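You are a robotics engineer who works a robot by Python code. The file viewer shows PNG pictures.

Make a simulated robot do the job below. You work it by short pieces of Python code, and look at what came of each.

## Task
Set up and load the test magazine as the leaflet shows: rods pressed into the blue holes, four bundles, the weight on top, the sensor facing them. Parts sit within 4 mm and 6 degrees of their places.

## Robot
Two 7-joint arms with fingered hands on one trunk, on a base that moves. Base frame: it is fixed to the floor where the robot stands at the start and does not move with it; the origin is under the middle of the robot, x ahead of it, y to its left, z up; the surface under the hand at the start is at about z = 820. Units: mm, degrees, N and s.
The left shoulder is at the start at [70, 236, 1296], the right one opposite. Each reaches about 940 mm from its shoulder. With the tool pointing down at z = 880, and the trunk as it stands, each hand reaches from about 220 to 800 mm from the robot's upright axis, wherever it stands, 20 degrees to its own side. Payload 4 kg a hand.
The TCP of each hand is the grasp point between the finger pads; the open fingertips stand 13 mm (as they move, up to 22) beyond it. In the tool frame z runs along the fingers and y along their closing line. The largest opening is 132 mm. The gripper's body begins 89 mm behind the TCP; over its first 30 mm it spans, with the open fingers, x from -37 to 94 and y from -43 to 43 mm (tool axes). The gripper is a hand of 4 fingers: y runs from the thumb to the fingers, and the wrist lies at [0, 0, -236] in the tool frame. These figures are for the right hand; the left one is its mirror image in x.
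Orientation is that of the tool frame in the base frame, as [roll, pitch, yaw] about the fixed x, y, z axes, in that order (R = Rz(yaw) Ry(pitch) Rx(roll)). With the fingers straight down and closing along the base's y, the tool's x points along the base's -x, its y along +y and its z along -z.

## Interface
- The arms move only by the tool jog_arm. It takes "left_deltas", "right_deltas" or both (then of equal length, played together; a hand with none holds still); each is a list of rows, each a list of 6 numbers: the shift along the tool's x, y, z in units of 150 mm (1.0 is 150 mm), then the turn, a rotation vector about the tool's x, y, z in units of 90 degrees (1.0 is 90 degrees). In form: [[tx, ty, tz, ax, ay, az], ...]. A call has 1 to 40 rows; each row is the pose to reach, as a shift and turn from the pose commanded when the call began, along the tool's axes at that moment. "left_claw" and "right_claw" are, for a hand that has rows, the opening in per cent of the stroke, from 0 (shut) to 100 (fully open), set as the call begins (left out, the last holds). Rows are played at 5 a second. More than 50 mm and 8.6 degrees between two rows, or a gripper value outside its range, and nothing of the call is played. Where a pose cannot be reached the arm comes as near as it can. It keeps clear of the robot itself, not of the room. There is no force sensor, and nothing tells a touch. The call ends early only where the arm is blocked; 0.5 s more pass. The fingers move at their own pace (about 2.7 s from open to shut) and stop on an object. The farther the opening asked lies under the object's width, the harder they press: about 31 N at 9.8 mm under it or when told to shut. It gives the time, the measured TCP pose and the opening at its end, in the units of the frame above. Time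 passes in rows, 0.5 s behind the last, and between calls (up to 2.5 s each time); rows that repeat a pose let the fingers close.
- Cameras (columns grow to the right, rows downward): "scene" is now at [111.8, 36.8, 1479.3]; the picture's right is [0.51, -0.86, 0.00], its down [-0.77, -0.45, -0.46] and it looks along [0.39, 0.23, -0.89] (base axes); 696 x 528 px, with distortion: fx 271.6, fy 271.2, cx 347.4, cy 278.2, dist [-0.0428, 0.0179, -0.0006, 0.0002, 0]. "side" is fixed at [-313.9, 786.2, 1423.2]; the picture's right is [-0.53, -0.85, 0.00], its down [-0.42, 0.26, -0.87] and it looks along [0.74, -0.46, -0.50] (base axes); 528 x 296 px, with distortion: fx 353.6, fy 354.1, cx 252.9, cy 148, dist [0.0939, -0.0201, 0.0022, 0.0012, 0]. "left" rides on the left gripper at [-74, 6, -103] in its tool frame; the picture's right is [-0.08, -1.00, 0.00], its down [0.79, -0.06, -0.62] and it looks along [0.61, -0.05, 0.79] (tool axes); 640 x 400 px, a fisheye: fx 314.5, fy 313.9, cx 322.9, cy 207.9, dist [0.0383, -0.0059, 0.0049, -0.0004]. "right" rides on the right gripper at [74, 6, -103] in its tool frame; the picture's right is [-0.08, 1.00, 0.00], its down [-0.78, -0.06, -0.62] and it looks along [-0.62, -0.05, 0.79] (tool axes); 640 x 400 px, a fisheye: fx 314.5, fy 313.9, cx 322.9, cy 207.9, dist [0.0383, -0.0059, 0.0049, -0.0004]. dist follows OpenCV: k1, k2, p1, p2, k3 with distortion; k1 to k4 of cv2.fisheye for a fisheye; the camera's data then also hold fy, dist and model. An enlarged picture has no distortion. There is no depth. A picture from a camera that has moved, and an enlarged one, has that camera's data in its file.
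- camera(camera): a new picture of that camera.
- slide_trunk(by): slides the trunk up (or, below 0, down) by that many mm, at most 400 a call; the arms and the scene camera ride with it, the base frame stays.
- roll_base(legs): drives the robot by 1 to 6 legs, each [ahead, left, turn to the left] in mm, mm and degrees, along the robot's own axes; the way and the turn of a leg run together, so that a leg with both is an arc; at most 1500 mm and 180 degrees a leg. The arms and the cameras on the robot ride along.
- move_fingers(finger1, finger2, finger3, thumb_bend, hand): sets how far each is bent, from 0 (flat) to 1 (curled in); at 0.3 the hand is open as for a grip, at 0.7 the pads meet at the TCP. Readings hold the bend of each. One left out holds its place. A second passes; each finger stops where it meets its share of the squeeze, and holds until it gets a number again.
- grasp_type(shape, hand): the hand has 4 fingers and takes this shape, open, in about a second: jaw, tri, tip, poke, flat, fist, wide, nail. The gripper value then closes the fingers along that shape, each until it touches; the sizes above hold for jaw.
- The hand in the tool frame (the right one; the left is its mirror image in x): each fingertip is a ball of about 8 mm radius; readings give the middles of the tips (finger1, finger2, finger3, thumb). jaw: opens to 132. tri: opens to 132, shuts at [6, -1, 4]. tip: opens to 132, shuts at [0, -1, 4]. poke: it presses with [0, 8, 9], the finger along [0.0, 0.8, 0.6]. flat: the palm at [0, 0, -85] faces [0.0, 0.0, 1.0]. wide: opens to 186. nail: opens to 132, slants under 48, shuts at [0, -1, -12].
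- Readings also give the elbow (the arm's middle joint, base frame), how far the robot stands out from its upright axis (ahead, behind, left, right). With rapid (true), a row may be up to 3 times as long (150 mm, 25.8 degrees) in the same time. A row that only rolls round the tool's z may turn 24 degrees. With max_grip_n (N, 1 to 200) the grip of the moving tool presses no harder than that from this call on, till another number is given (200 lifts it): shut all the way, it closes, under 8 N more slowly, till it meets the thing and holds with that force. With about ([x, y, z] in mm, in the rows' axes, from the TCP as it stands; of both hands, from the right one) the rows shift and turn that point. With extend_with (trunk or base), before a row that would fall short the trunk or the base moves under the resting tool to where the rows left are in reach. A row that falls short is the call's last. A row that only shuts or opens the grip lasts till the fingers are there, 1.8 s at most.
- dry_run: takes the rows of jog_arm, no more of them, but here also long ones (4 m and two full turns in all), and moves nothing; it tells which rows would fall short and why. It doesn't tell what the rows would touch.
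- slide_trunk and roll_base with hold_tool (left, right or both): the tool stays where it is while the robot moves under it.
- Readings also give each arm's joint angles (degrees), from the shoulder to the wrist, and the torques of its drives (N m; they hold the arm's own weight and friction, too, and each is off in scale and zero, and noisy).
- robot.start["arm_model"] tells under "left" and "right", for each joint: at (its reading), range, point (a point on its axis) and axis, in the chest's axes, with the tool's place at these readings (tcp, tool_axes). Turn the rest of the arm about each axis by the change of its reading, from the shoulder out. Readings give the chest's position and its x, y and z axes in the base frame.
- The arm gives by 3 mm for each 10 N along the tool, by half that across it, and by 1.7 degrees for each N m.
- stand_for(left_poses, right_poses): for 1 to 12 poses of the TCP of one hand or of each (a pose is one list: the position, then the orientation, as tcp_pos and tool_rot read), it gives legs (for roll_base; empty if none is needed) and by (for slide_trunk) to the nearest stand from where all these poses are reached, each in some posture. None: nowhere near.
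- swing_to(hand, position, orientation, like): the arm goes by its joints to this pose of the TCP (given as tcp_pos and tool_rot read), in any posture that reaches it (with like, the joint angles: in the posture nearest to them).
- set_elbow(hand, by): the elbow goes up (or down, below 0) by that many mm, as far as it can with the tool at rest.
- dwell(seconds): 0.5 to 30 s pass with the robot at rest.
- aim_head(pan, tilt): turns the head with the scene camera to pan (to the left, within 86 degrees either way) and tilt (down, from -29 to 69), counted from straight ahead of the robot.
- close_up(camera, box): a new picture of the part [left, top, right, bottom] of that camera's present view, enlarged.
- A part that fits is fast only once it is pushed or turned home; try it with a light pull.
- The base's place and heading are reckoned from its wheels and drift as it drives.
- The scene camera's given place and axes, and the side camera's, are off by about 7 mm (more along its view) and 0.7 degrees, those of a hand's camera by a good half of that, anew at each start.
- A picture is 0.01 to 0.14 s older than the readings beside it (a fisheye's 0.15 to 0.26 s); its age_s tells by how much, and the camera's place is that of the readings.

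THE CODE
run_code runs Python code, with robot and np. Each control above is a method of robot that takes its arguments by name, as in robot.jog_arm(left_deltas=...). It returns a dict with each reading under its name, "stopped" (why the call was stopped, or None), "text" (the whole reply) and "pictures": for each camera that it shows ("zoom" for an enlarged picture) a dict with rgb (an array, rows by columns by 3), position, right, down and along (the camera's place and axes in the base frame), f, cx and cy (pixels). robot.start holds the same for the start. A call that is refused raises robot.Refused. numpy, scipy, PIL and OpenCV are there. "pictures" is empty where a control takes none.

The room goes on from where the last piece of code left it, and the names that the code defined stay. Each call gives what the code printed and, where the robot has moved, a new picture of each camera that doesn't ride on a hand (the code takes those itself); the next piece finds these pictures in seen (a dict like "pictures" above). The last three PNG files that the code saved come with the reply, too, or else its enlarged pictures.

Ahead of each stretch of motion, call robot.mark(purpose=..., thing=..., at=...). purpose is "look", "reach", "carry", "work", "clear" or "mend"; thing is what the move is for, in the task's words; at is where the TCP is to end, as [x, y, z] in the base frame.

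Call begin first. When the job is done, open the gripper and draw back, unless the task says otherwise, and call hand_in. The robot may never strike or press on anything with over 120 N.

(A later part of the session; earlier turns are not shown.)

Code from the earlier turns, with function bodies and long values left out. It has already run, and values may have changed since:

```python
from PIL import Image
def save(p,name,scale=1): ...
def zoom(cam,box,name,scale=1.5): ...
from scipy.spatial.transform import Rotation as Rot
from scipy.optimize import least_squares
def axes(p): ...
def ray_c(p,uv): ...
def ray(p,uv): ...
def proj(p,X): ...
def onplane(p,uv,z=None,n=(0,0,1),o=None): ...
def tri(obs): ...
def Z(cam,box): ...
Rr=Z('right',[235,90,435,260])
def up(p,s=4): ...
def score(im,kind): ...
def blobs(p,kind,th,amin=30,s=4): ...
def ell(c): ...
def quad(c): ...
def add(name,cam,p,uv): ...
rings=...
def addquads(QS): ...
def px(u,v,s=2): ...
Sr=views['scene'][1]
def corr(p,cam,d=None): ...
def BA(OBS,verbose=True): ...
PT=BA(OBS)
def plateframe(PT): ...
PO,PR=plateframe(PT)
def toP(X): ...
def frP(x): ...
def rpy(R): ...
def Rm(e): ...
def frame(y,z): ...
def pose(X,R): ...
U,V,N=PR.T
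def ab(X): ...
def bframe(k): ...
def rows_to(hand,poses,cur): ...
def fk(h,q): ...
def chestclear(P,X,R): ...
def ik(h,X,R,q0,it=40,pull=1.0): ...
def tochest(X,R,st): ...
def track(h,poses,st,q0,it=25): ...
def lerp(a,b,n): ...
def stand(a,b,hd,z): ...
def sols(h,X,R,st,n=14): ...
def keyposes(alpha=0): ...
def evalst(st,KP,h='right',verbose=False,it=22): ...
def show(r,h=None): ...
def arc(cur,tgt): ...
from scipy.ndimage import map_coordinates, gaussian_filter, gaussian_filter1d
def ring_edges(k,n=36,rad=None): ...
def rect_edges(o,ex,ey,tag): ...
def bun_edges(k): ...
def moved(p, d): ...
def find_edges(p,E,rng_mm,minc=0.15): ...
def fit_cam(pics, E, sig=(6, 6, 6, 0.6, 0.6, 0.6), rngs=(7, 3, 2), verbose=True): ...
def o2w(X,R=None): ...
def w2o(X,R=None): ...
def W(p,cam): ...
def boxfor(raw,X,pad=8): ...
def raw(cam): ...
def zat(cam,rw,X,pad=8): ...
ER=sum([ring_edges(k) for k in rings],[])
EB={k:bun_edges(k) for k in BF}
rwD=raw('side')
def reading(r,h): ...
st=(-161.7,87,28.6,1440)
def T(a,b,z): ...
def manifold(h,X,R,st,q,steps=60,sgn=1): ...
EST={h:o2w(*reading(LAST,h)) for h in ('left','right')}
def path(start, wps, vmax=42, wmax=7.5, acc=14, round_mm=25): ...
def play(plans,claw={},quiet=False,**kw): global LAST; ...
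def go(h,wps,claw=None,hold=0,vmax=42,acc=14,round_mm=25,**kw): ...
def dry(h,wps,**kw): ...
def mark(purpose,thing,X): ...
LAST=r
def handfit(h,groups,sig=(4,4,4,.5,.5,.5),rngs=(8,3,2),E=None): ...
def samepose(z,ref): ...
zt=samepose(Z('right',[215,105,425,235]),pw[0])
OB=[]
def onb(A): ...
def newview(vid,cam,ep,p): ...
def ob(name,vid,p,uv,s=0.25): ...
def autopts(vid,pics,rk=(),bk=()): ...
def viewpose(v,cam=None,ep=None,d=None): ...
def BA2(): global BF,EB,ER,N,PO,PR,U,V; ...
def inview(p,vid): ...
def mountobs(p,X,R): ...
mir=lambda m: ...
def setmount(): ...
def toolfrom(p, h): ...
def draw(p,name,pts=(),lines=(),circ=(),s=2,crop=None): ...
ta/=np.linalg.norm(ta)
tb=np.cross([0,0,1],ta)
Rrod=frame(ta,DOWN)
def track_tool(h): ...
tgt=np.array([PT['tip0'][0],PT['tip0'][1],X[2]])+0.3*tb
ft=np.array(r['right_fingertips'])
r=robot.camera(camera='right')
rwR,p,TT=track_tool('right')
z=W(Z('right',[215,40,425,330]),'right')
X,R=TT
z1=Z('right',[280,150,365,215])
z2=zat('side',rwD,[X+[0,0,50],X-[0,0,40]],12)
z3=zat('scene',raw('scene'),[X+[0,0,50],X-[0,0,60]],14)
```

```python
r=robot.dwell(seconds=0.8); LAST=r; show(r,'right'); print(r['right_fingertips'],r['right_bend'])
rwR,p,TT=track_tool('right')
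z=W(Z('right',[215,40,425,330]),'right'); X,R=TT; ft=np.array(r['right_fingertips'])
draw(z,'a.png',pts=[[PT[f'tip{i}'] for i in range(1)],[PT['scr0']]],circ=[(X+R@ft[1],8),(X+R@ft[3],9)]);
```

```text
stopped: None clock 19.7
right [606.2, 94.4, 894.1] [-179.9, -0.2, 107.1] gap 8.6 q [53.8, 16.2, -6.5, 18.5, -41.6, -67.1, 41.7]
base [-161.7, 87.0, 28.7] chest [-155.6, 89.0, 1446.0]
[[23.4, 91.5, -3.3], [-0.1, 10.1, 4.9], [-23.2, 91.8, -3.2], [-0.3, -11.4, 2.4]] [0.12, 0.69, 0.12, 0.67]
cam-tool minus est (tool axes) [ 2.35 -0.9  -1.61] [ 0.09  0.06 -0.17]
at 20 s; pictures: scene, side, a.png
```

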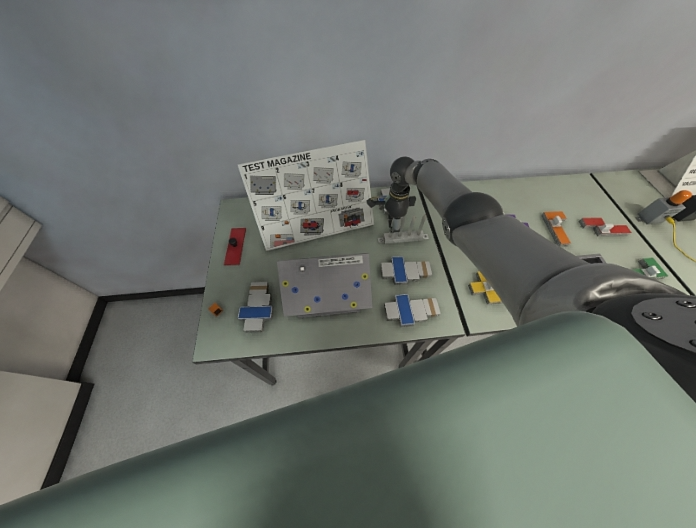

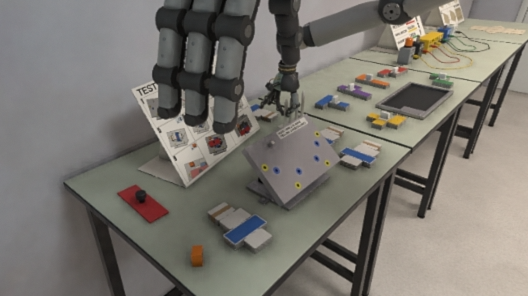

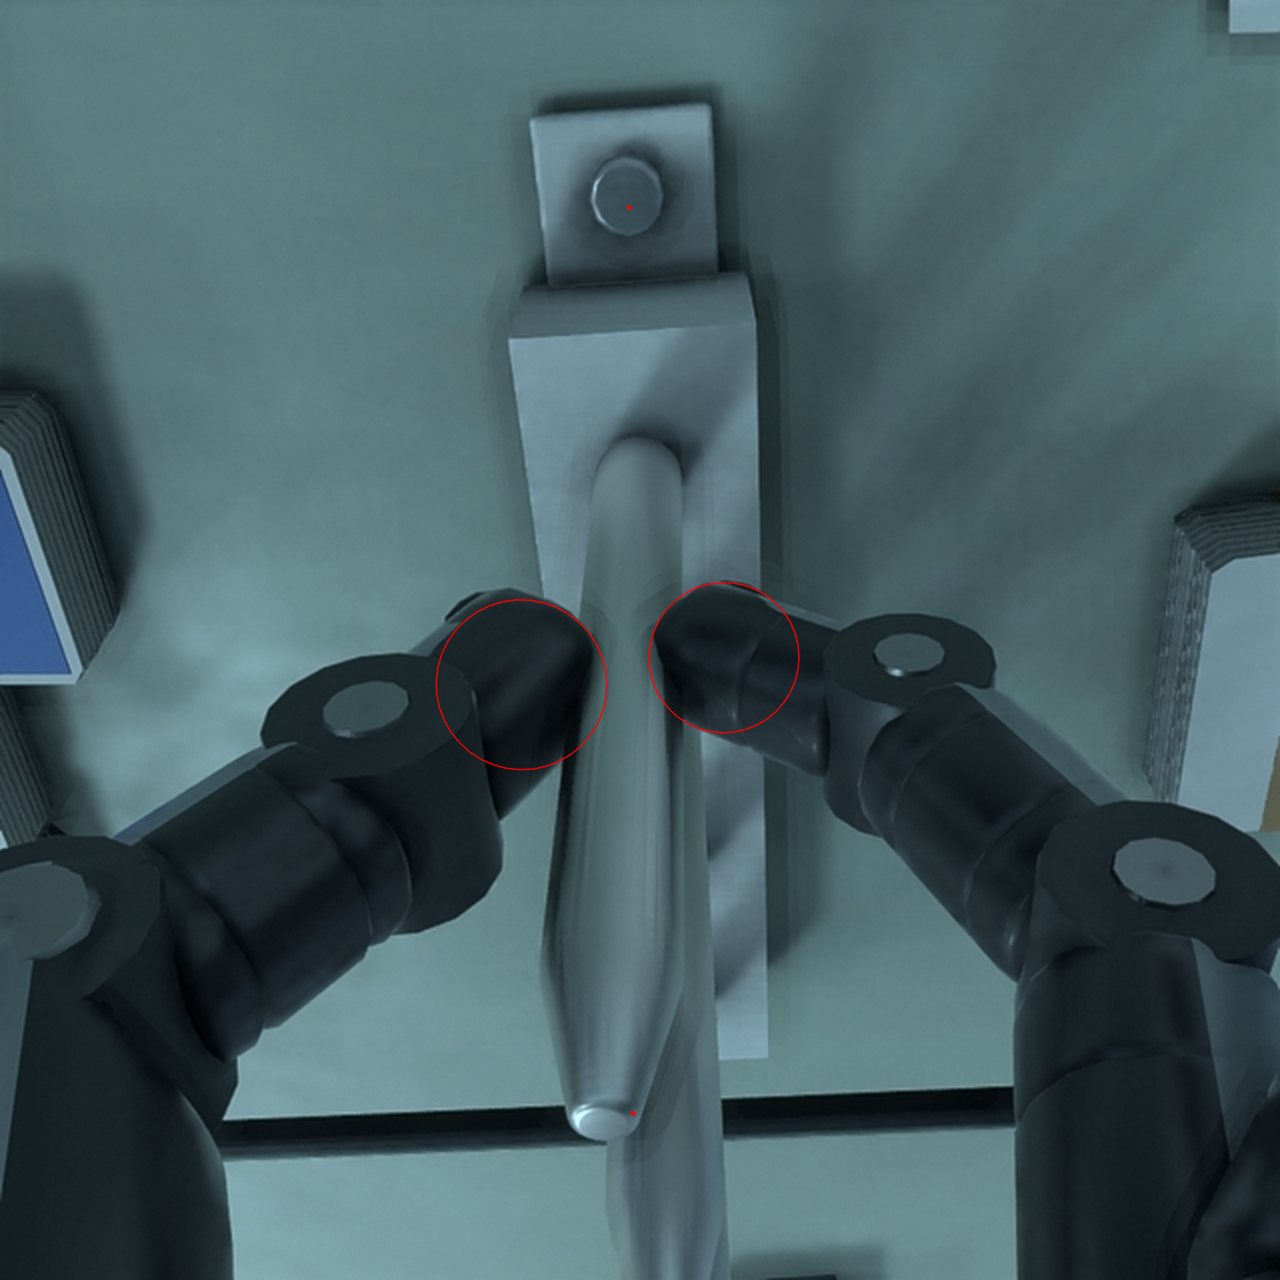

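```python
Rins=frame(V,-N)
def slerp(Ra,Rb,t): return Rot.from_rotvec(Rot.from_matrix(Rb@Ra.T).as_rotvec()*t).as_matrix()@Ra
def platedist(X):
    p=toP(X); d=np.abs(p-[-11,41,-7])-[134,83,7]; return np.linalg.norm(np.maximum(d,0),axis=-1)+np.minimum(d.max(-1),0)
X0=EST['right'][0]
wp=[(X0+[0,0,22],Rrod,10),(X0+[0,0,60],Rrod),(frP([175,70,125]),slerp(Rrod,Rins,0.75)),(PT['bl']+N*100+U*60,Rins),(PT['bl']+N*88,Rins)]
pp=path(EST['right'],wp)
for X,R in pp: print(ab(X),round(X[2]),toP(X+R@[0,0,72]),round(float(platedist(X+R@[0,0,72]))))
dry('right',wp)
o=track('right',pp,st,np.array(LAST['right_joint angles']),6); print([x[0].round() for x in o[::3]])
```

```text
[609.46 -88.39] 902 [ 233.55  152.46 -216.04] 232
[609.46 -88.39] 912 [ 233.55  158.76 -208.54] 226
[609.46 -88.39] 925 [ 233.56  167.28 -198.4 ] 219
[602.78 -87.  ] 949 [ 232.18  178.2  -176.4 ] 203
[569.07 -80.01] 965 [ 225.19  166.18 -145.31] 172
[530.47 -72.  ] 977 [ 217.19  148.43 -114.4 ] 140
[491.88 -63.99] 988 [209.19 130.88 -83.18] 111
[453.28 -55.99] 1000 [201.19 113.49 -51.62] 87
[414.68 -47.98] 1012 [193.19  96.26 -19.73] 70
[376.08 -39.98] 1023 [185.19  79.15  12.51] 63
[337.84 -29.96] 1034 [175.18  61.71  43.98] 68
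[319.02   3.25] 1025 [141.96  45.36  48.42] 52
[310.14  40.4 ] 1009 [104.81  31.75  42.15] 42
[301.26  77.55] 994 [67.66 18.14 36.01] 36
[292.83 114.89] 979 [30.31  4.96 29.9 ] 30
[292.55 151.38] 970 [-6.17  0.01 23.15] 23
[295.69 175.81] 966 [-30.6    0.01  18.26] 18
[297.14 187.09] 965 [-41.89   0.01  16.  ] 16
18 every row is in reach
[array([ 55.,  15.,  -4.,  17., -36., -69.,  36.]), array([ 49.,  16.,   5.,  35., -52., -82.,  49.]), array([  26.,  -10.,   37.,   89.,  -79., -109.,   55.]), array([   2.,  -22.,   32.,  126.,  -74., -100.,   46.]), array([ -8.,  15., -13., 132., -82., -94., 112.]), array([  16.,   20.,  -56.,  116.,  -76., -103.,  143.])]
at 20 s; pictures: scene, side
```

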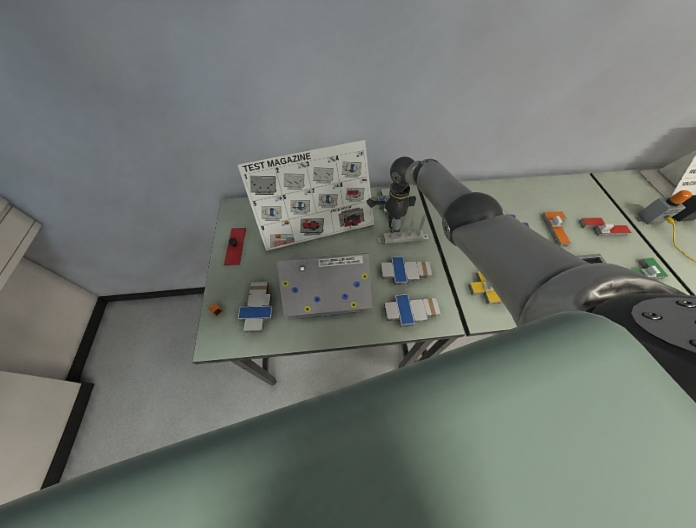

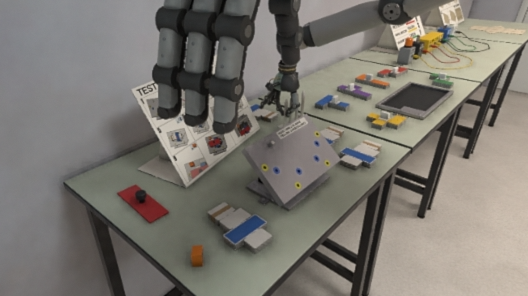

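```python
mark('carry','rod',PT['bl']+N*54)
r=go('right',[(X0+[0,0,20],Rrod,8),(X0+[0,0,45],Rrod,20)]); print(r['right_fingertips'])
rwR,p,TT=track_tool('right'); X,R=TT
z=W(Z('right',[215,40,425,330]),'right'); save(z,'a.png',1.5)
z2=zat('side',rwD,[X+[0,0,55],X-[0,0,80]],6); save(z2,'b.png',2)
rwS=raw('scene'); z3=zat('scene',rwS,[X+[0,0,0],X-[0,0,100]],8); save(z3,'c.png',2)
```

```text
right rows 5 stopped None meas-est(tool) [-0.7  -1.92 -3.38] [ 0.1   0.2  -0.14] gap 8.7 q [ 52.  18.  -2.  28. -57. -75.  55.] chest z 1446.0
[[23.2, 87.2, -0.3], [-0.1, 10.1, 4.9], [-23.0, 86.3, 0.1], [-0.3, -11.4, 2.4]]
cam-tool minus est (tool axes) [ 0.18 -2.16 -1.25] [ 0.04  0.03 -0.19]
at 21 s; pictures: scene, side, a.png, b.png, c.png
```

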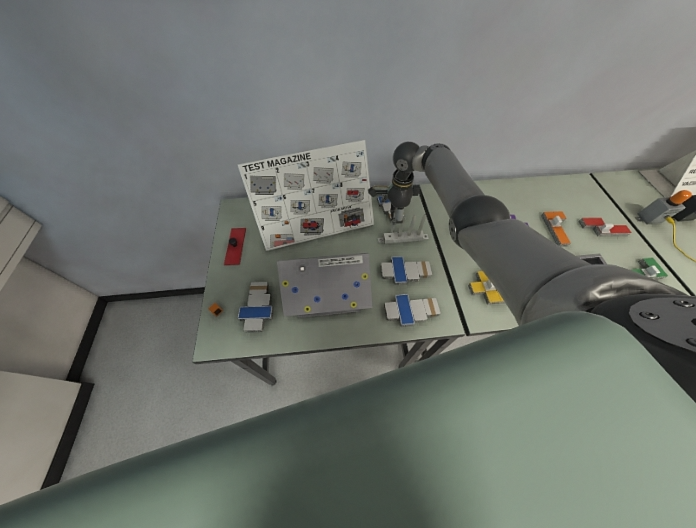

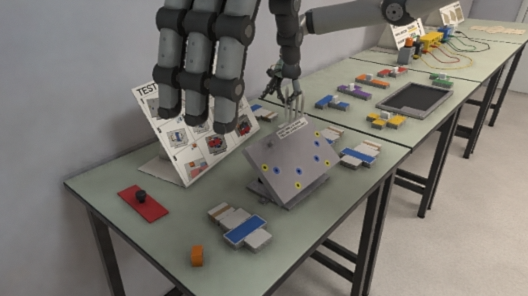

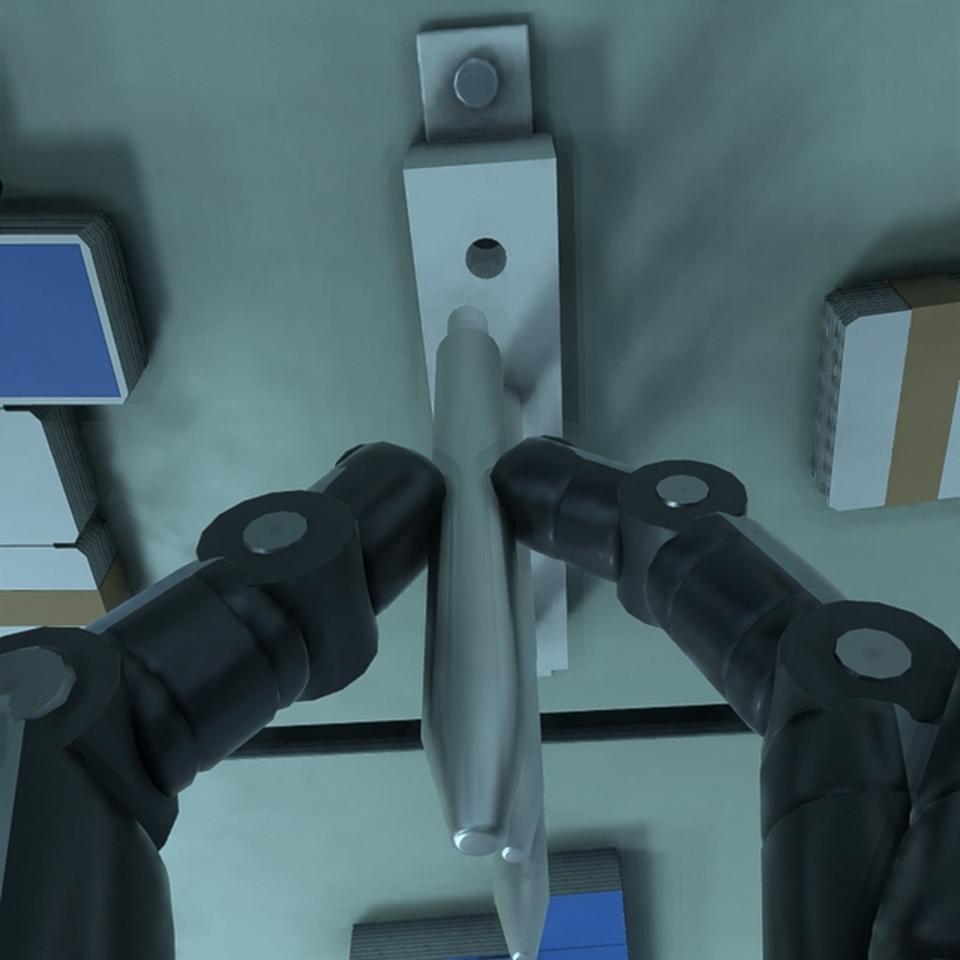

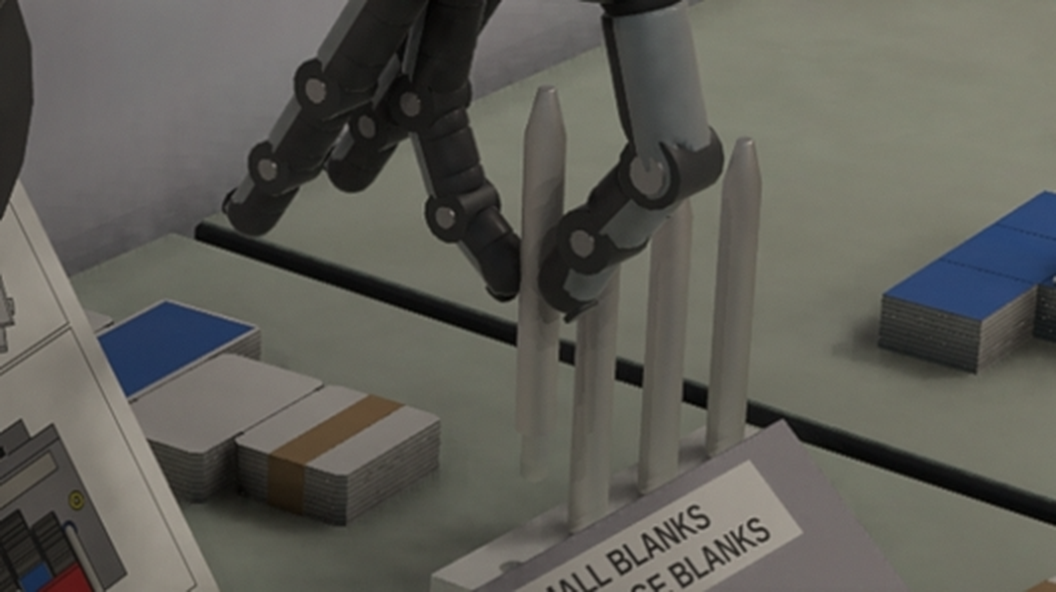

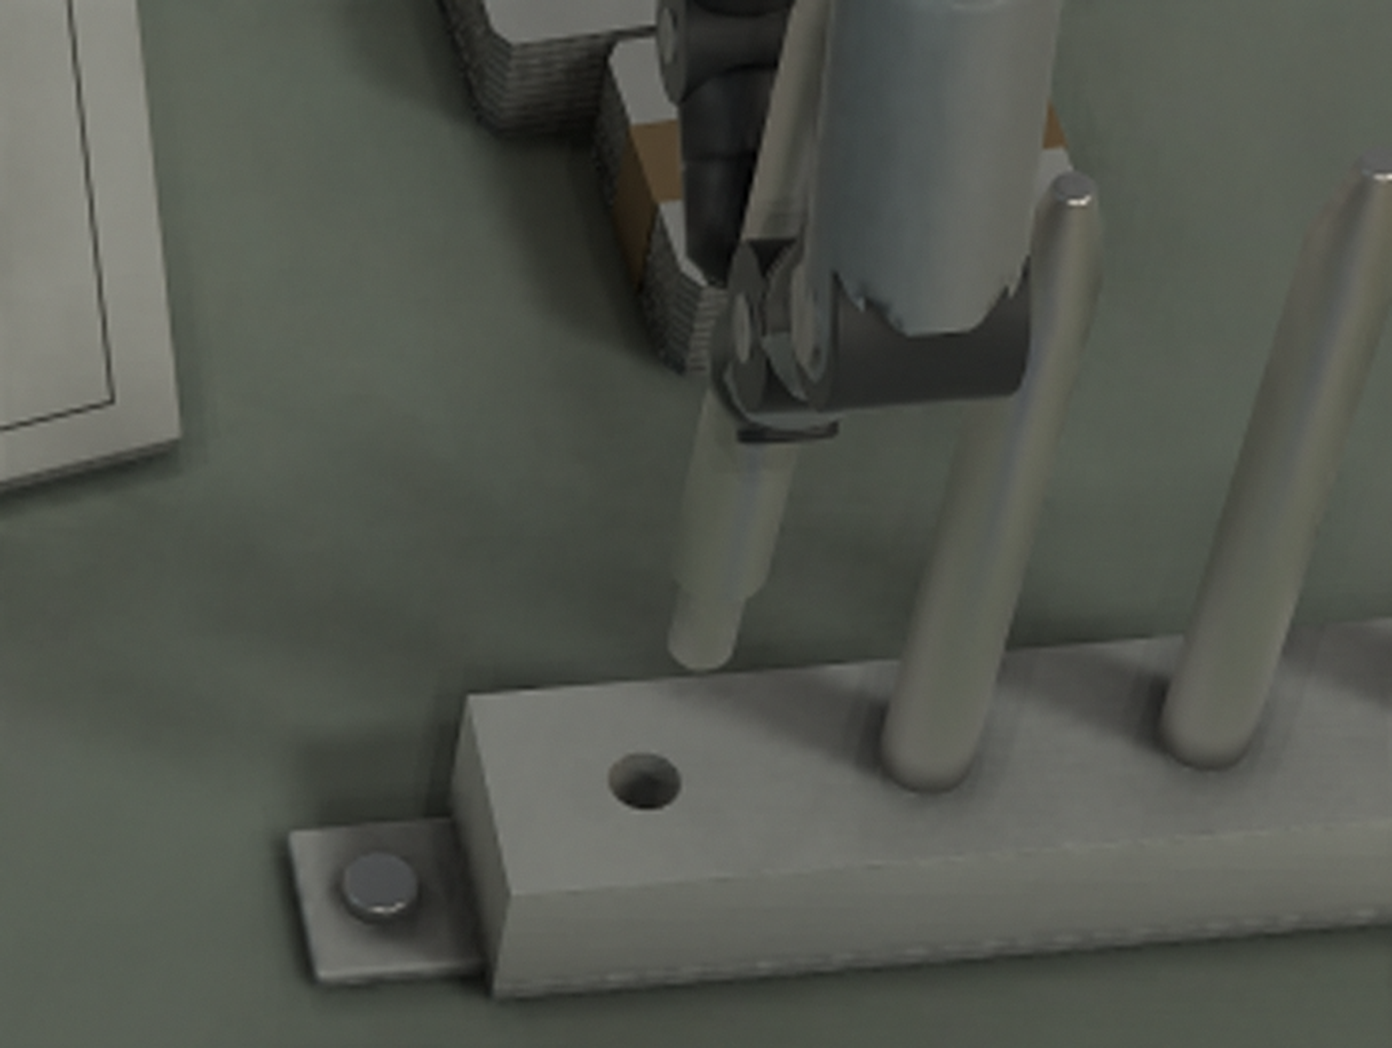

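```python
def scenefit(groups=None,rw=None):
    rw=raw('scene') if rw is None else rw
    groups=groups or [ER]+[EB[k] for k in ONTABLE if k!='C']
    zs=[zat('scene',rw,[e[0] for e in g],8) for g in groups]; pw=[W(z,'scene') for z in zs]
    d=fit_cam(pw,sum(groups,[]),sig=(2,2,2,.2,.2,.2),rngs=(6,3,2)); return rw,[moved(p,d) for p in pw]
ONTABLE='ABCD'
rwS,pS=scenefit(rw=rwS)
newview('scene3','scene',1,rwS); autopts('scene3',pS[:1],rings)
for p,k in zip(pS[1:],'ABD'): autopts('scene3',[p],bk=k)
newview('right3','right',1,rwR)
zb=[W(zat('right',rwR,[e[0] for e in EB[k]],10),'right') for k in 'BC']
d=fit_cam(zb,EB['B']+EB['C'],sig=(1.5,1.5,1.5,.15,.15,.15),rngs=(5,3,2))
for p,k in zip(zb,'BC'): autopts('right3',[moved(p,d)],bk=k)
for n,uv in dict(scr0=(476,82),rkF=(404,170),rkB=(556,164),hole0=(486,258),tip1=(513,854)).items(): ob(n,'right3',z,px(*uv,1.5),0.25)
for n,uv in dict(scr0=(381,882),rkF=(511,894),rkB=(468,695),hole0=(645,781),tip1=(1072,187)).items(): ob(n,'scene3',z3,px(*uv,2),0.25)
ob('rkF','right2',zt,px(288,12)); ob('rkB','scene0',Sr,px(346,715)); ob('rkF','scene0',Sr,px(325,822)); ob('rkB','right0',Rr,px(920,445))
BA2(); print({k:PT[k] for k in ('scr0','rkF','rkB','hole0','tip0','tip1')})
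pz=inview(z,'right3'); p3=inview(z3,'scene3'); p2=W(z2,'side'); X,R=toolfrom(pz,'right')
tip,e=tri([(pz,px(475,841,1.5)),(p2,px(546,89))]); print('tip',R.T@(tip-X),e)
foot,e=tri([(pz,px(468,326,1.5)),(p3,px(701,644)),(p2,px(535,473))]); print('foot',R.T@(foot-X),e)
sh,e=tri([(pz,px(468,356,1.5)),(p3,px(721,566)),(p2,px(537,428))]); print('shoulder',R.T@(sh-X),e)
print(np.linalg.norm(tip-foot),np.linalg.norm(tip-sh),'tool',X,rpy(R),EST['right'][0])
zz=Z('right',[298,115,338,175]); save(zz,'a.png',1.5)
```

```text
fit [ 0.05 -0.74 -0.61  0.06 -0.02  0.04] med 0.06 {'A': 44, 'B': 44, 'D': 44, 'bL': 36, 'bR': 36, 'bl': 36, 'br': 36, 'yL': 36, 'yR': 36, 'yl': 36, 'yr': 36}
scene3 [('bL', np.float64(9.37)), ('bl', np.float64(9.38)), ('br', np.float64(9.35)), ('bR', np.float64(9.35)), ('yL', np.float64(9.35)), ('yl', np.float64(9.41)), ('yr', np.float64(9.36)), ('yR', np.float64(9.35))]
scene3 [('A', np.float64(37.77), np.float64(99.67))]
scene3 [('B', np.float64(37.75), np.float64(99.43))]
scene3 [('D', np.float64(37.79), np.float64(99.59))]
fit [-1.29 -2.38  0.26  0.22 -0.4   0.  ] med 0.12 {'B': 44, 'C': 21}
right3 [('B', np.float64(37.69), np.float64(99.07))]
right3 []
{'scene': array([-1.18, -2.43,  1.57, -0.17, -0.01,  0.02]), 'side': array([ 1.39,  3.92,  8.01, -0.35, -0.63,  0.14]), 'left': array([ 1.73, -0.85, -4.82,  0.34, -0.16,  0.17]), 'right': array([ 1.15,  0.42,  0.  , -0.09,  0.2 , -0.22])} {0: array([0., 0., 0.]), 1: array([ 3.1 , -3.6 , -0.25])}
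{'right0': array([-0.29,  0.77,  0.29,  0.07,  0.01,  0.03]), 'right1': array([ 0.3 , -0.08,  0.45,  0.04,  0.1 ,  0.02]), 'right2': array([-0.54,  0.22,  1.36,  0.06, -0.03,  0.03]), 'scene2': array([ 0.3 ,  0.54, -0.18, -0.01,  0.01,  0.  ]), 'scene3': array([ 0.01, -0.13, -0.49,  0.04, -0.01,  0.02]), 'right3': array([-0.06, -0.56, -2.68, -0.24,  0.15,  0.  ])}
rms 1.3956147987349297 [('tip1', 'right3', 17.31), ('A0', 'side0', 0.76), ('rkF', 'right2', 0.71), ('rkB', 'right0', 0.64), ('A2', 'side0', 0.51)]
{'scr0': array([599.15, 119.56, 826.62]), 'rkF': array([588.  , 103.71, 841.97]), 'rkB': array([617.38, 112.28, 843.62]), 'hole0': array([607.91,  89.52, 843.03]), 'tip0': array([609.27,  89.25, 945.38]), 'tip1': array([619.49,  55.03, 945.38])}
tip [ -0.88   0.47 -53.51] [1.6, 1.6]
foot [-0.14 -1.98 62.68] [0.67, 0.38, 0.33]
shoulder [-0.25 -1.8  48.53] [1.26, 0.74, 0.58]
116.21548825972944 102.06452122363407 tool [607.12  87.59 936.56] [-179.74    0.16  106.8 ] [609.28  89.62 937.72]
at 21 s; pictures: a.png
```

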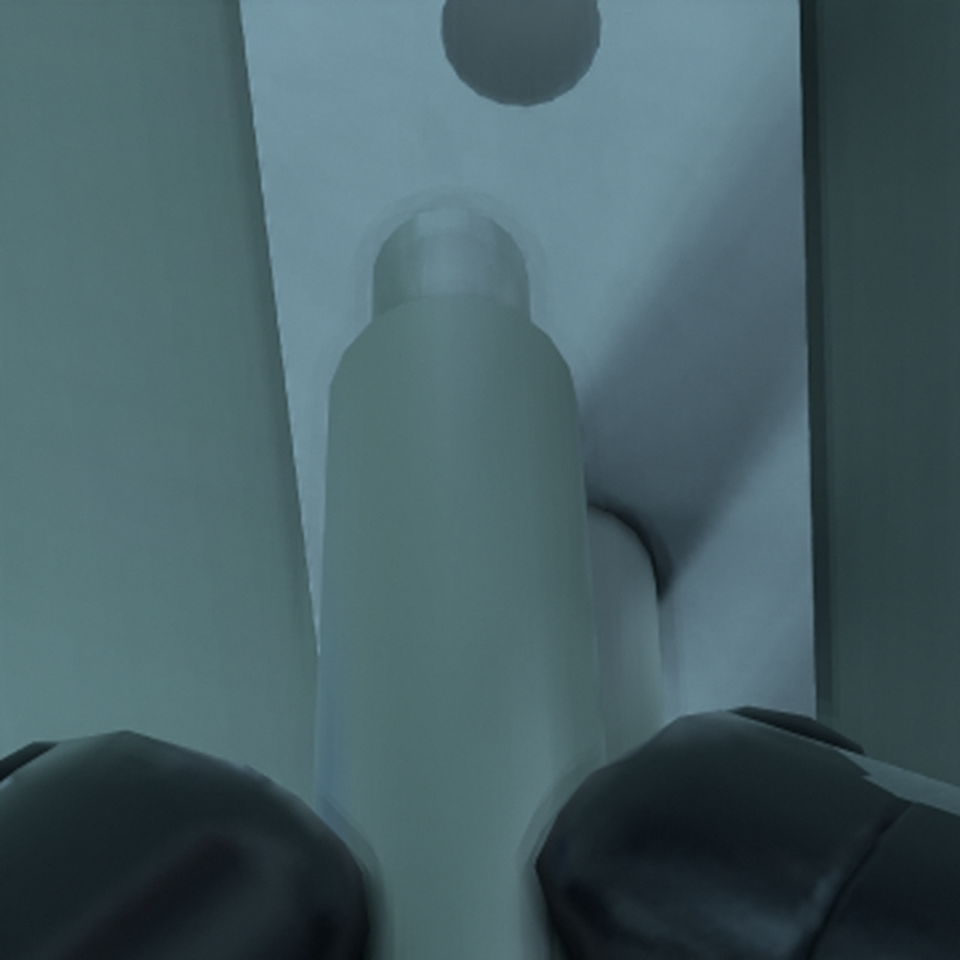

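```python
OB=[(('tip2',)+o[1:] if o[:2]==('tip1','right3') else o) for o in OB]
BA2(); print({k:PT[k] for k in ('scr0','rkF','rkB','hole0','tip0','tip1')})
pz=inview(z,'right3'); p3=inview(z3,'scene3'); p2=W(z2,'side'); X,R=toolfrom(pz,'right')
tip,e=tri([(pz,px(475,841,1.5)),(p2,px(546,89))]); print('tip',R.T@(tip-X),e)
foot,e=tri([(pz,px(468,326,1.5)),(p3,px(701,644)),(p2,px(535,473))]); print('foot',R.T@(foot-X),e)
sh,e=tri([(pz,px(468,356,1.5)),(p3,px(721,566)),(p2,px(537,428))]); print('shoulder',R.T@(sh-X),e)
print(np.linalg.norm(tip-foot),np.linalg.norm(tip-sh),'tool',X,rpy(R),EST['right'][0])
EST['right']=(X,R); tipT,footT=R.T@(tip-X),R.T@(foot-X)
def rodpose(hole,h,tipT,footT,y=None):
    # tool pose that sets the rod's foot h over the hole, along the plate's normal
    R0=frame(V if y is None else y,-N); ax=footT-tipT; ax/=np.linalg.norm(ax)
    c=np.cross(ax,[0,0,1]); R=R0@Rot.from_rotvec(c/np.linalg.norm(c)*np.arcsin(np.linalg.norm(c))).as_matrix()
    return PT[hole]+N*h-R@footT,R
Xh,Rh=rodpose('bl',12,tipT,footT)
wp=[(X+[0,0,15]-20*ta,R),(frP([175,70,120]),slerp(R,Rh,0.75)),(Xh+N*14+U*50,Rh),(Xh,Rh)]
dry('right',wp)
r=go('right',wp,hold=1); print(r['right_fingertips'])
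```

```text
{'scene': array([-1.24, -1.88, -0.38, -0.17, -0.03,  0.03]), 'side': array([ 0.91,  4.09,  4.77, -0.39, -0.63,  0.11]), 'left': array([ 0.74, -0.53, -5.29,  0.31, -0.16,  0.15]), 'right': array([ 1.39,  0.97, -1.23, -0.06,  0.29, -0.15])} {0: array([0., 0., 0.]), 1: array([ 3.11, -3.2 , -0.22])}
{'right0': array([-0.19,  0.24, -0.36,  0.01, -0.01,  0.03]), 'right1': array([-0.05,  0.17,  0.25, -0.03,  0.04,  0.  ]), 'right2': array([-0.1 ,  0.11,  0.14, -0.03,  0.07, -0.02]), 'scene2': array([ 0.12,  0.44,  0.02, -0.01,  0.01, -0.01]), 'scene3': array([ 0.04, -0.3 , -0.25,  0.04,  0.01,  0.01]), 'right3': array([ 0.01, -0.44,  0.13, -0.01, -0.12,  0.05])}
rms 0.17090063138796807 [('A0', 'side0', 0.76), ('rkB', 'right3', 0.64), ('A2', 'side0', 0.49), ('A1', 'side0', 0.46), ('rkB', 'right0', 0.43)]
{'scr0': array([600.9 , 120.17, 823.8 ]), 'rkF': array([589.09, 104.01, 840.15]), 'rkB': array([619.57, 112.79, 840.57]), 'hole0': array([609.93,  89.5 , 840.43]), 'tip0': array([609.84,  89.45, 944.7 ]), 'tip1': array([619.97,  55.17, 944.66])}
tip [ -3.49   0.85 -51.02] [0.21, 0.21]
foot [-1.77 -1.98 66.72] [0.61, 0.22, 0.65]
shoulder [-1.88 -1.78 52.44] [0.98, 0.24, 0.8]
117.7927915674686 103.51065936477252 tool [607.78  88.67 939.15] [179.93   0.02 106.88] [609.28  89.62 937.72]
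15 every row is in reach
right rows 16 stopped None meas-est(tool) [0.21 1.09 0.36] [ 0.34 -0.11 -0.11] gap 8.5 q [ 32.  21. -78. 111. -44. -99. 132.] chest z 1443.7
[[23.2, 87.2, -0.3], [-0.5, 10.0, 3.7], [-23.0, 86.3, 0.1], [-0.3, -11.4, 2.4]]
at 27 s; pictures: scene, side
```

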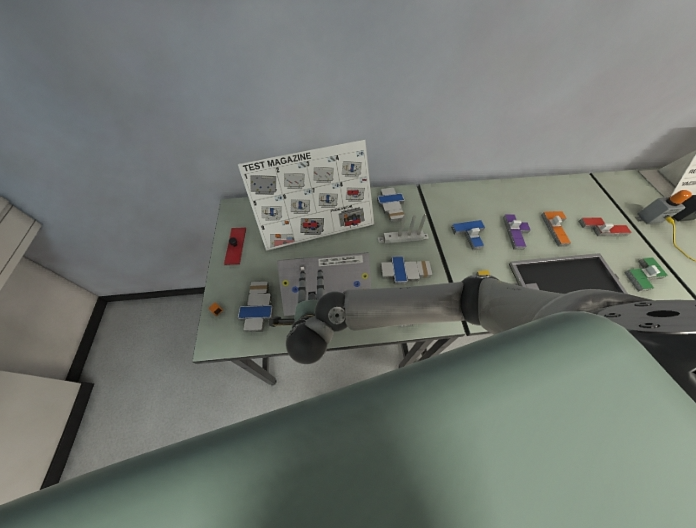

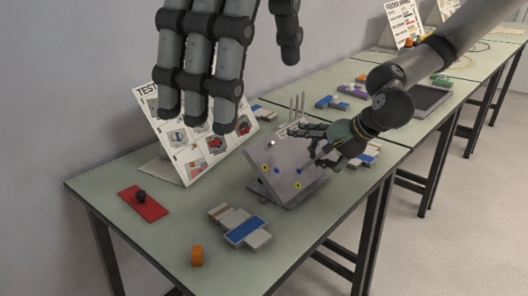

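```python
def ringfit(h='right',keys=None,sig=(2,2,2,.25,.25,.25)):
    rw=raw(h); p=W(rw,h); H,Wd=rw['rgb'].shape[:2]; zs=[];E=[]
    for k in (keys or rings):
        uv=proj(p,PT[k])[0]
        if (PT[k]-p['position'])@p['along']>30 and 10<uv[0]<Wd-10 and 10<uv[1]<H-10:
            e=ring_edges(k); E+=e; zs.append(W(zat(h,rw,[x[0] for x in e],14),h))
    d=fit_cam(zs,E,sig=sig,rngs=(5,2.5,1.6)); return rw,moved(p,d)
def rodlines(tip,foot,cam):
    ax=(tip-foot)/np.linalg.norm(tip-foot); e1=np.cross(ax,foot-cam); e1/=np.linalg.norm(e1); e2=np.cross(ax,e1); t=np.linspace(0,2*np.pi,40)
    c=lambda s,r_:foot+ax*s+r_*(np.outer(np.cos(t),e1)+np.outer(np.sin(t),e2))
    return [c(0,3.3),c(2.5,4),c(14,6),c(np.linalg.norm(tip-foot),2.5)]+[[foot+ax*14+s*6*e1,foot+ax*100+s*6*e1] for s in (1,-1)]
rwR,pc=ringfit(); X,R=toolfrom(pc,'right'); E=EST['right']; print(E[1].T@(X-E[0]),np.degrees(Rot.from_matrix(E[1].T@R).as_rotvec()))
tip,foot=X+R@tipT,X+R@footT; print('foot',toP(foot)-toP(PT['bl']),'tip',toP(tip)-toP(PT['bl']))
zf=samepose(Z('right',[288,100,348,160]),pc); zt_=samepose(Z('right',[285,250,345,310]),pc)
zd=W(zat('side',rwD,[tip,foot,PT['bl'],PT['yl']],5),'side')
save(rwR,'a.png',1.5)
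Image.fromarray(np.hstack([draw(zf,None,s=1.2),draw(zt_,None,s=1.2)])).save('b.png')
draw(zd,'c.png',pts=[[tip,foot,PT['bl'],PT['yl']]],s=2.5);
print(proj(zf,foot)*1.2,proj(zt_,tip)*1.2)
```

```text
fit [-0.75 -1.03  0.69 -0.15 -0.15 -0.  ] med 0.1 {'bL': 36, 'bR': 89, 'bl': 29, 'yR': 72, 'yl': 36, 'yr': 59}
[0.4  0.87 0.55] [ 0.1  -0.19 -0.18]
foot [-0.17  0.77 11.47] tip [ -0.56   0.98 129.27]
[[354.12 382.04]] [[409.66 559.91]]
at 27 s; pictures: a.png, b.png, c.png
```

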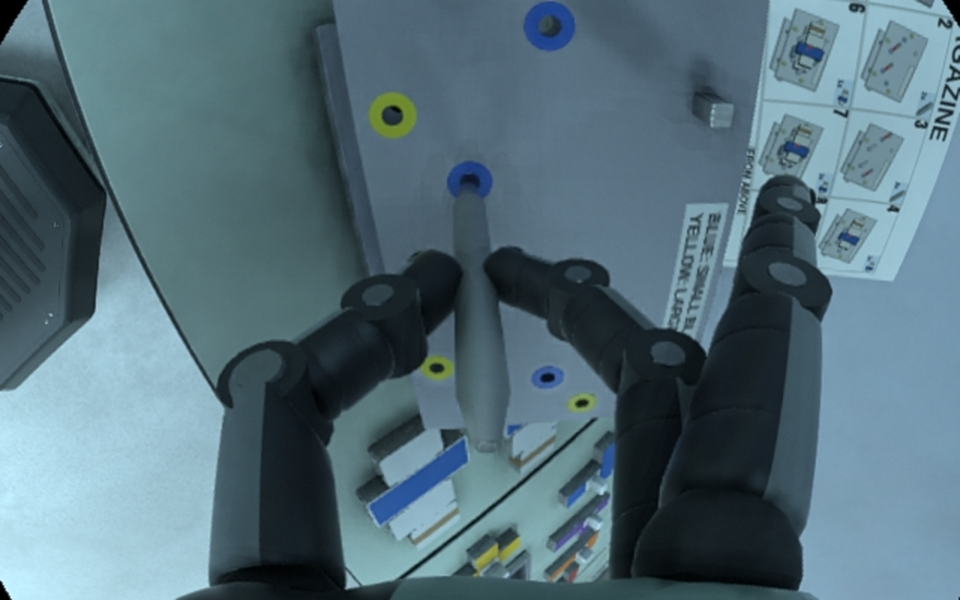

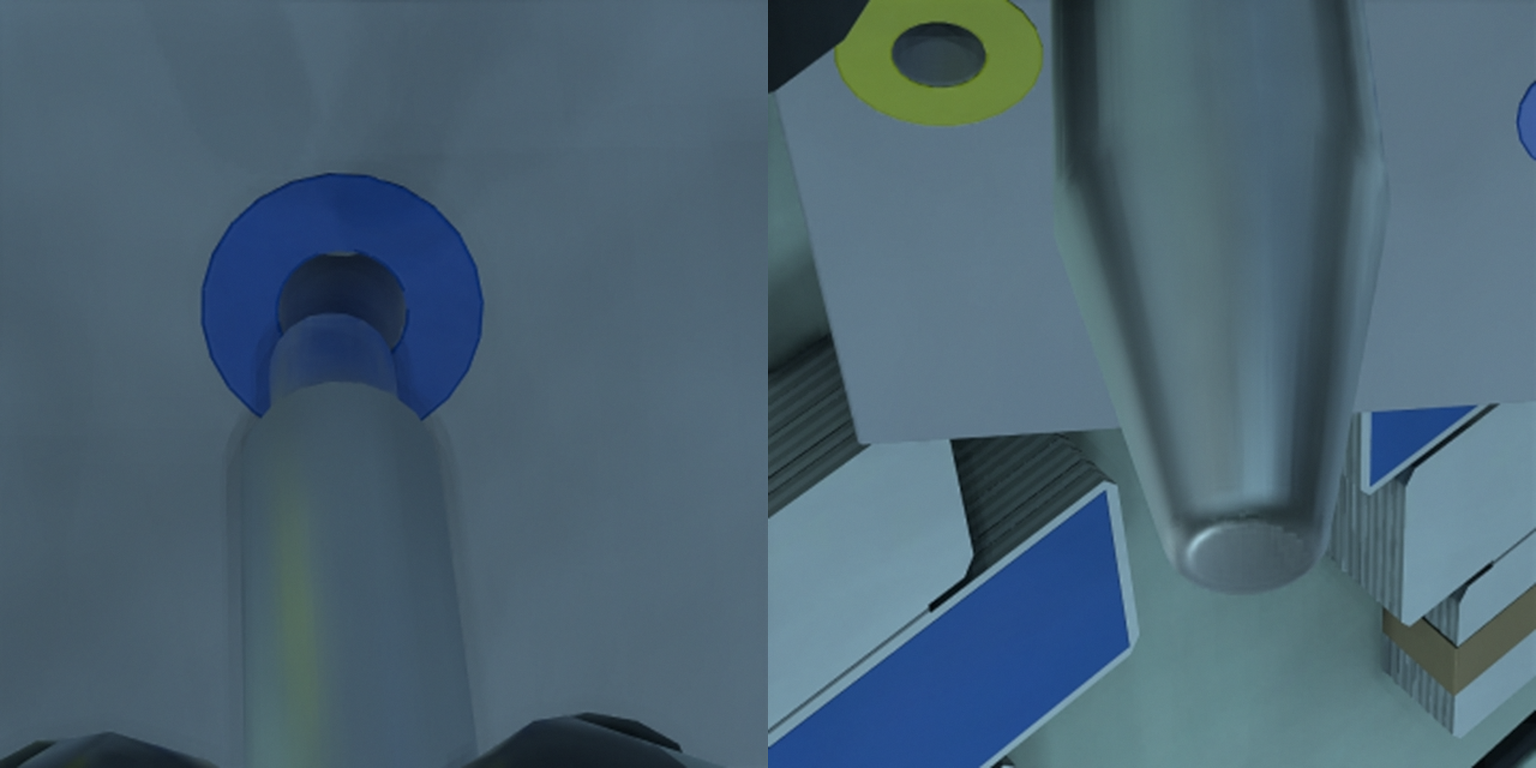

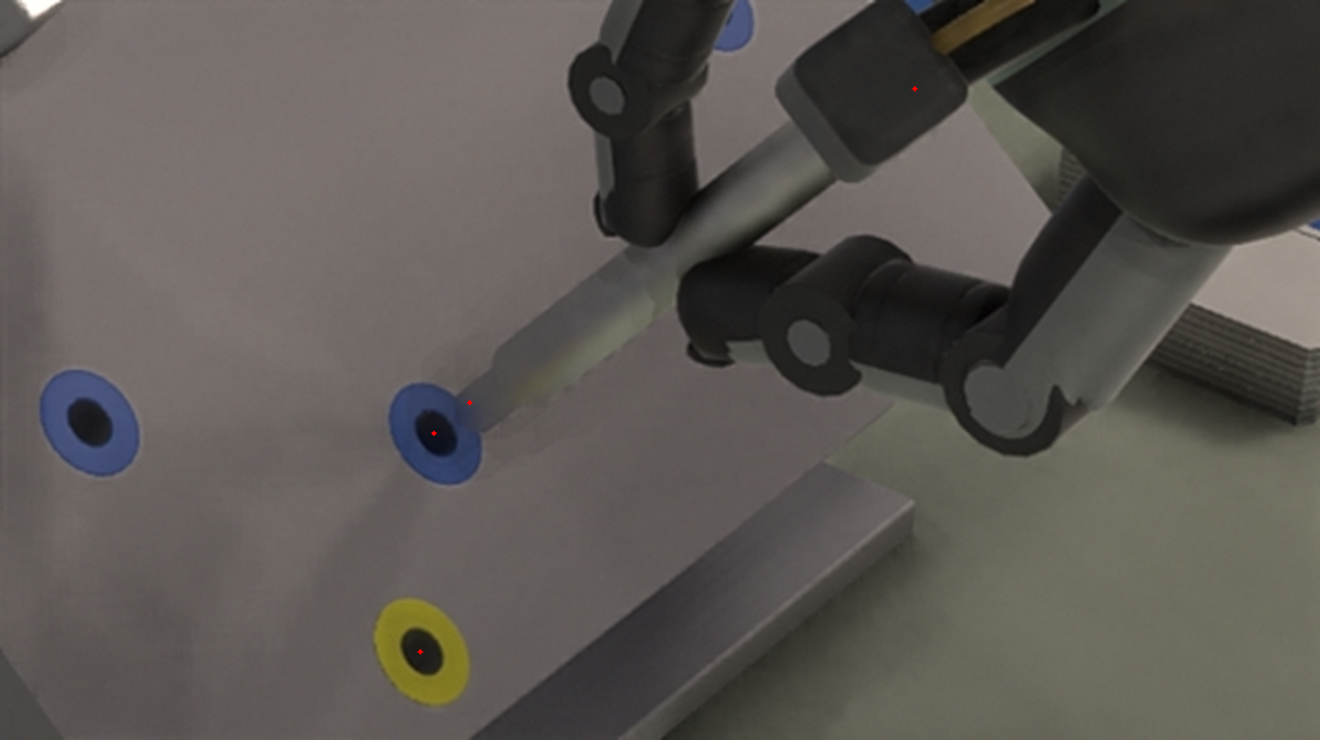

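```python
def rgbgrad(p,uv,nrm,rng):
    if '_sm' not in p: p['_sm']=gaussian_filter(p['rgb'].astype(float),(0.9,0.9,0))
    H,Wd=p['rgb'].shape[:2]; ts=np.arange(-rng,rng+.01,0.25); out=[]
    tg=np.c_[-nrm[:,1],nrm[:,0]]
    for a,n,t in zip(uv,nrm,tg):
        P=a+ts[:,None,None]*n+np.array([-2,-1,0,1,2])[None,:,None]*t
        if P.min()<1 or P[...,0].max()>Wd-2 or P[...,1].max()>H-2: out.append((np.nan,0)); continue
        v=np.stack([map_coordinates(p['_sm'][...,c],[P[...,1],P[...,0]],order=1).mean(1) for c in range(3)],1)
        g=np.linalg.norm(gaussian_filter1d(v,2,axis=0,order=1,mode='nearest'),axis=1)*4
        g2=g*np.exp(-(ts/(1.6*rng))**2); i=g2.argmax()
        out.append((ts[i],g[i]) if 1<i<len(ts)-2 else (np.nan,0))
    return np.array(out)
RL=104.3; RSH=dict(r=5.95,rt=2.45,cone=16.,rs=3.95,sp=14.)
def rodsil(sh,ax,cam,S):
    # silhouette points and their outward directions; sh = middle of the shoulder, ax towards the tip
    P=[];D=[];G=[]
    def side(s,r_,g):
        c=sh+ax*s; w=c-cam; w=w-ax*(w@ax); L=np.linalg.norm(w); w/=L; e=np.cross(ax,w); k=r_/L
        for sg in (1,-1):
            d=sg*e*np.sqrt(1-k*k)-w*k; P.append(c+r_*d); D.append(d); G.append(g)
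    for s in np.linspace(4,30,12): side(s,S['r'],0)
    for s in np.linspace(68,RL-S['cone']-3,12): side(s,S['r'],1)
    for s in np.linspace(-11,-8,3): side(s,S['rs'],2)
    w=sh-cam; w=w-ax*(w@ax); w/=np.linalg.norm(w); e=np.cross(ax,w)
    for t in np.radians(np.linspace(-65,65,17)):
        d=-w*np.cos(t)+e*np.sin(t); P.append(sh+S['r']*d); D.append(d); G.append(3)
    for t in np.radians(np.linspace(-70,70,15)):
        d=w*np.cos(t)+e*np.sin(t); P.append(sh+ax*(RL-0.3)+S['rt']*d); D.append(d); G.append(4)
    return np.array(P),np.array(D),np.array(G)
def rodfit(pics,X,R,x0,prior,free=(),rngs=(0.9,0.5,0.3),name=None):
    # x = (x, y at the pinch, z of the shoulder, slope in x, slope in y), tool frame
    x=np.r_[x0,[RSH[k] for k in free]]; xp=x.copy(); pr=np.r_[prior,[0.3]*len(free)]
    def model(x):
        S=dict(RSH); S.update(dict(zip(free,x[5:]))); a=np.array([x[3],x[4],1.]); sh=np.array([x[0],x[1],4.])+a*(x[2]-4); a/=np.linalg.norm(a)
        return X+R@sh,-(R@a),S
    for rg in rngs:
        M=[]
        for p in pics:
            sh,ax,S=model(x); P,D,G=rodsil(sh,ax,p['position'],S); uv=proj(p,P)
            tgv=np.where((G<3)[:,None],ax,np.cross(ax,D)); t=proj(p,P+0.2*tgv)-uv; t/=np.linalg.norm(t,axis=1)[:,None]; n=np.c_[-t[:,1],t[:,0]]
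            mmpx=np.linalg.norm(P-p['position'],axis=1)/p['f']; o=rgbgrad(p,uv,n,rg/np.median(mmpx)); k=np.isfinite(o[:,0])&(o[:,1]>1.2)
            M.append((p,k,uv[k]+n[k]*o[k,:1],n[k],mmpx[k],G[k]))
        def res(x):
            sh,ax,S=model(x); return np.concatenate([((proj(p,rodsil(sh,ax,p['position'],S)[0][k])-uv)*n).sum(1)*s for p,k,uv,n,s,G in M if k.any()])
        x=least_squares(lambda x:np.r_[res(x)/0.12,(x-xp)/pr],x,loss='cauchy',f_scale=1.5).x
    e=res(x); G=np.concatenate([m[5] for m in M]); print('rod',np.round(x,3).tolist(),'inliers',[(int((abs(e[G==g])<0.15).sum()),int((G==g).sum())) for g in range(5)])
    sh,ax,S=model(x)
    if name:
        ims=[draw(p,None,pts=[rodsil(sh,ax,p['position'],S)[0],[sh-ax*S['sp']]],s=1.2) for p in pics]; Image.fromarray(np.hstack(ims)).save(name)
    return x,sh,ax
def rodinit(tipuv,shuv,ptip,psh,X,R,xp):
    def f(x):
        a=np.array([x[3],x[4],1.]); sh=np.array([x[0],x[1],4.])+a*(x[2]-4); a/=np.linalg.norm(a)
        return np.r_[(proj(ptip,X+R@(sh-a*RL))[0]-tipuv),(proj(psh,X+R@sh)[0]-shuv),(x[0]-xp)*20]
    return least_squares(f,[xp,0,53,0,0]).x
x0=rodinit(px(480,553,1.2),px(341,472,1.2),zt_,zf,X,R,-2.6); print(x0)
xr,sh,ax=rodfit([zf,zt_],X,R,x0,[1.5,1,2,.05,.05],free=('r','rt','rs'),name='a.png')
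print('shoulder',toP(sh)-toP(PT['bl']),'foot',toP(sh-14*ax)-toP(PT['bl']),'axis',ax@PR)
draw(zd,'c.png',pts=[rodsil(sh,ax,zd['position'],RSH)[0],[sh-14*ax]],s=2.5);
```

```text
[-2.6   0.13 53.41  0.02 -0.05]
rod [-2.867, 0.069, 53.396, 0.022, -0.055, 6.025, 2.308, 4.022] inliers [(24, 24), (9, 9), (4, 4), (16, 17), (15, 15)]
shoulder [-0.39 -0.19 24.78] foot [-0.44 -0.65 10.79] axis [0.   0.03 1.  ]
at 27 s; pictures: a.png, c.png
```

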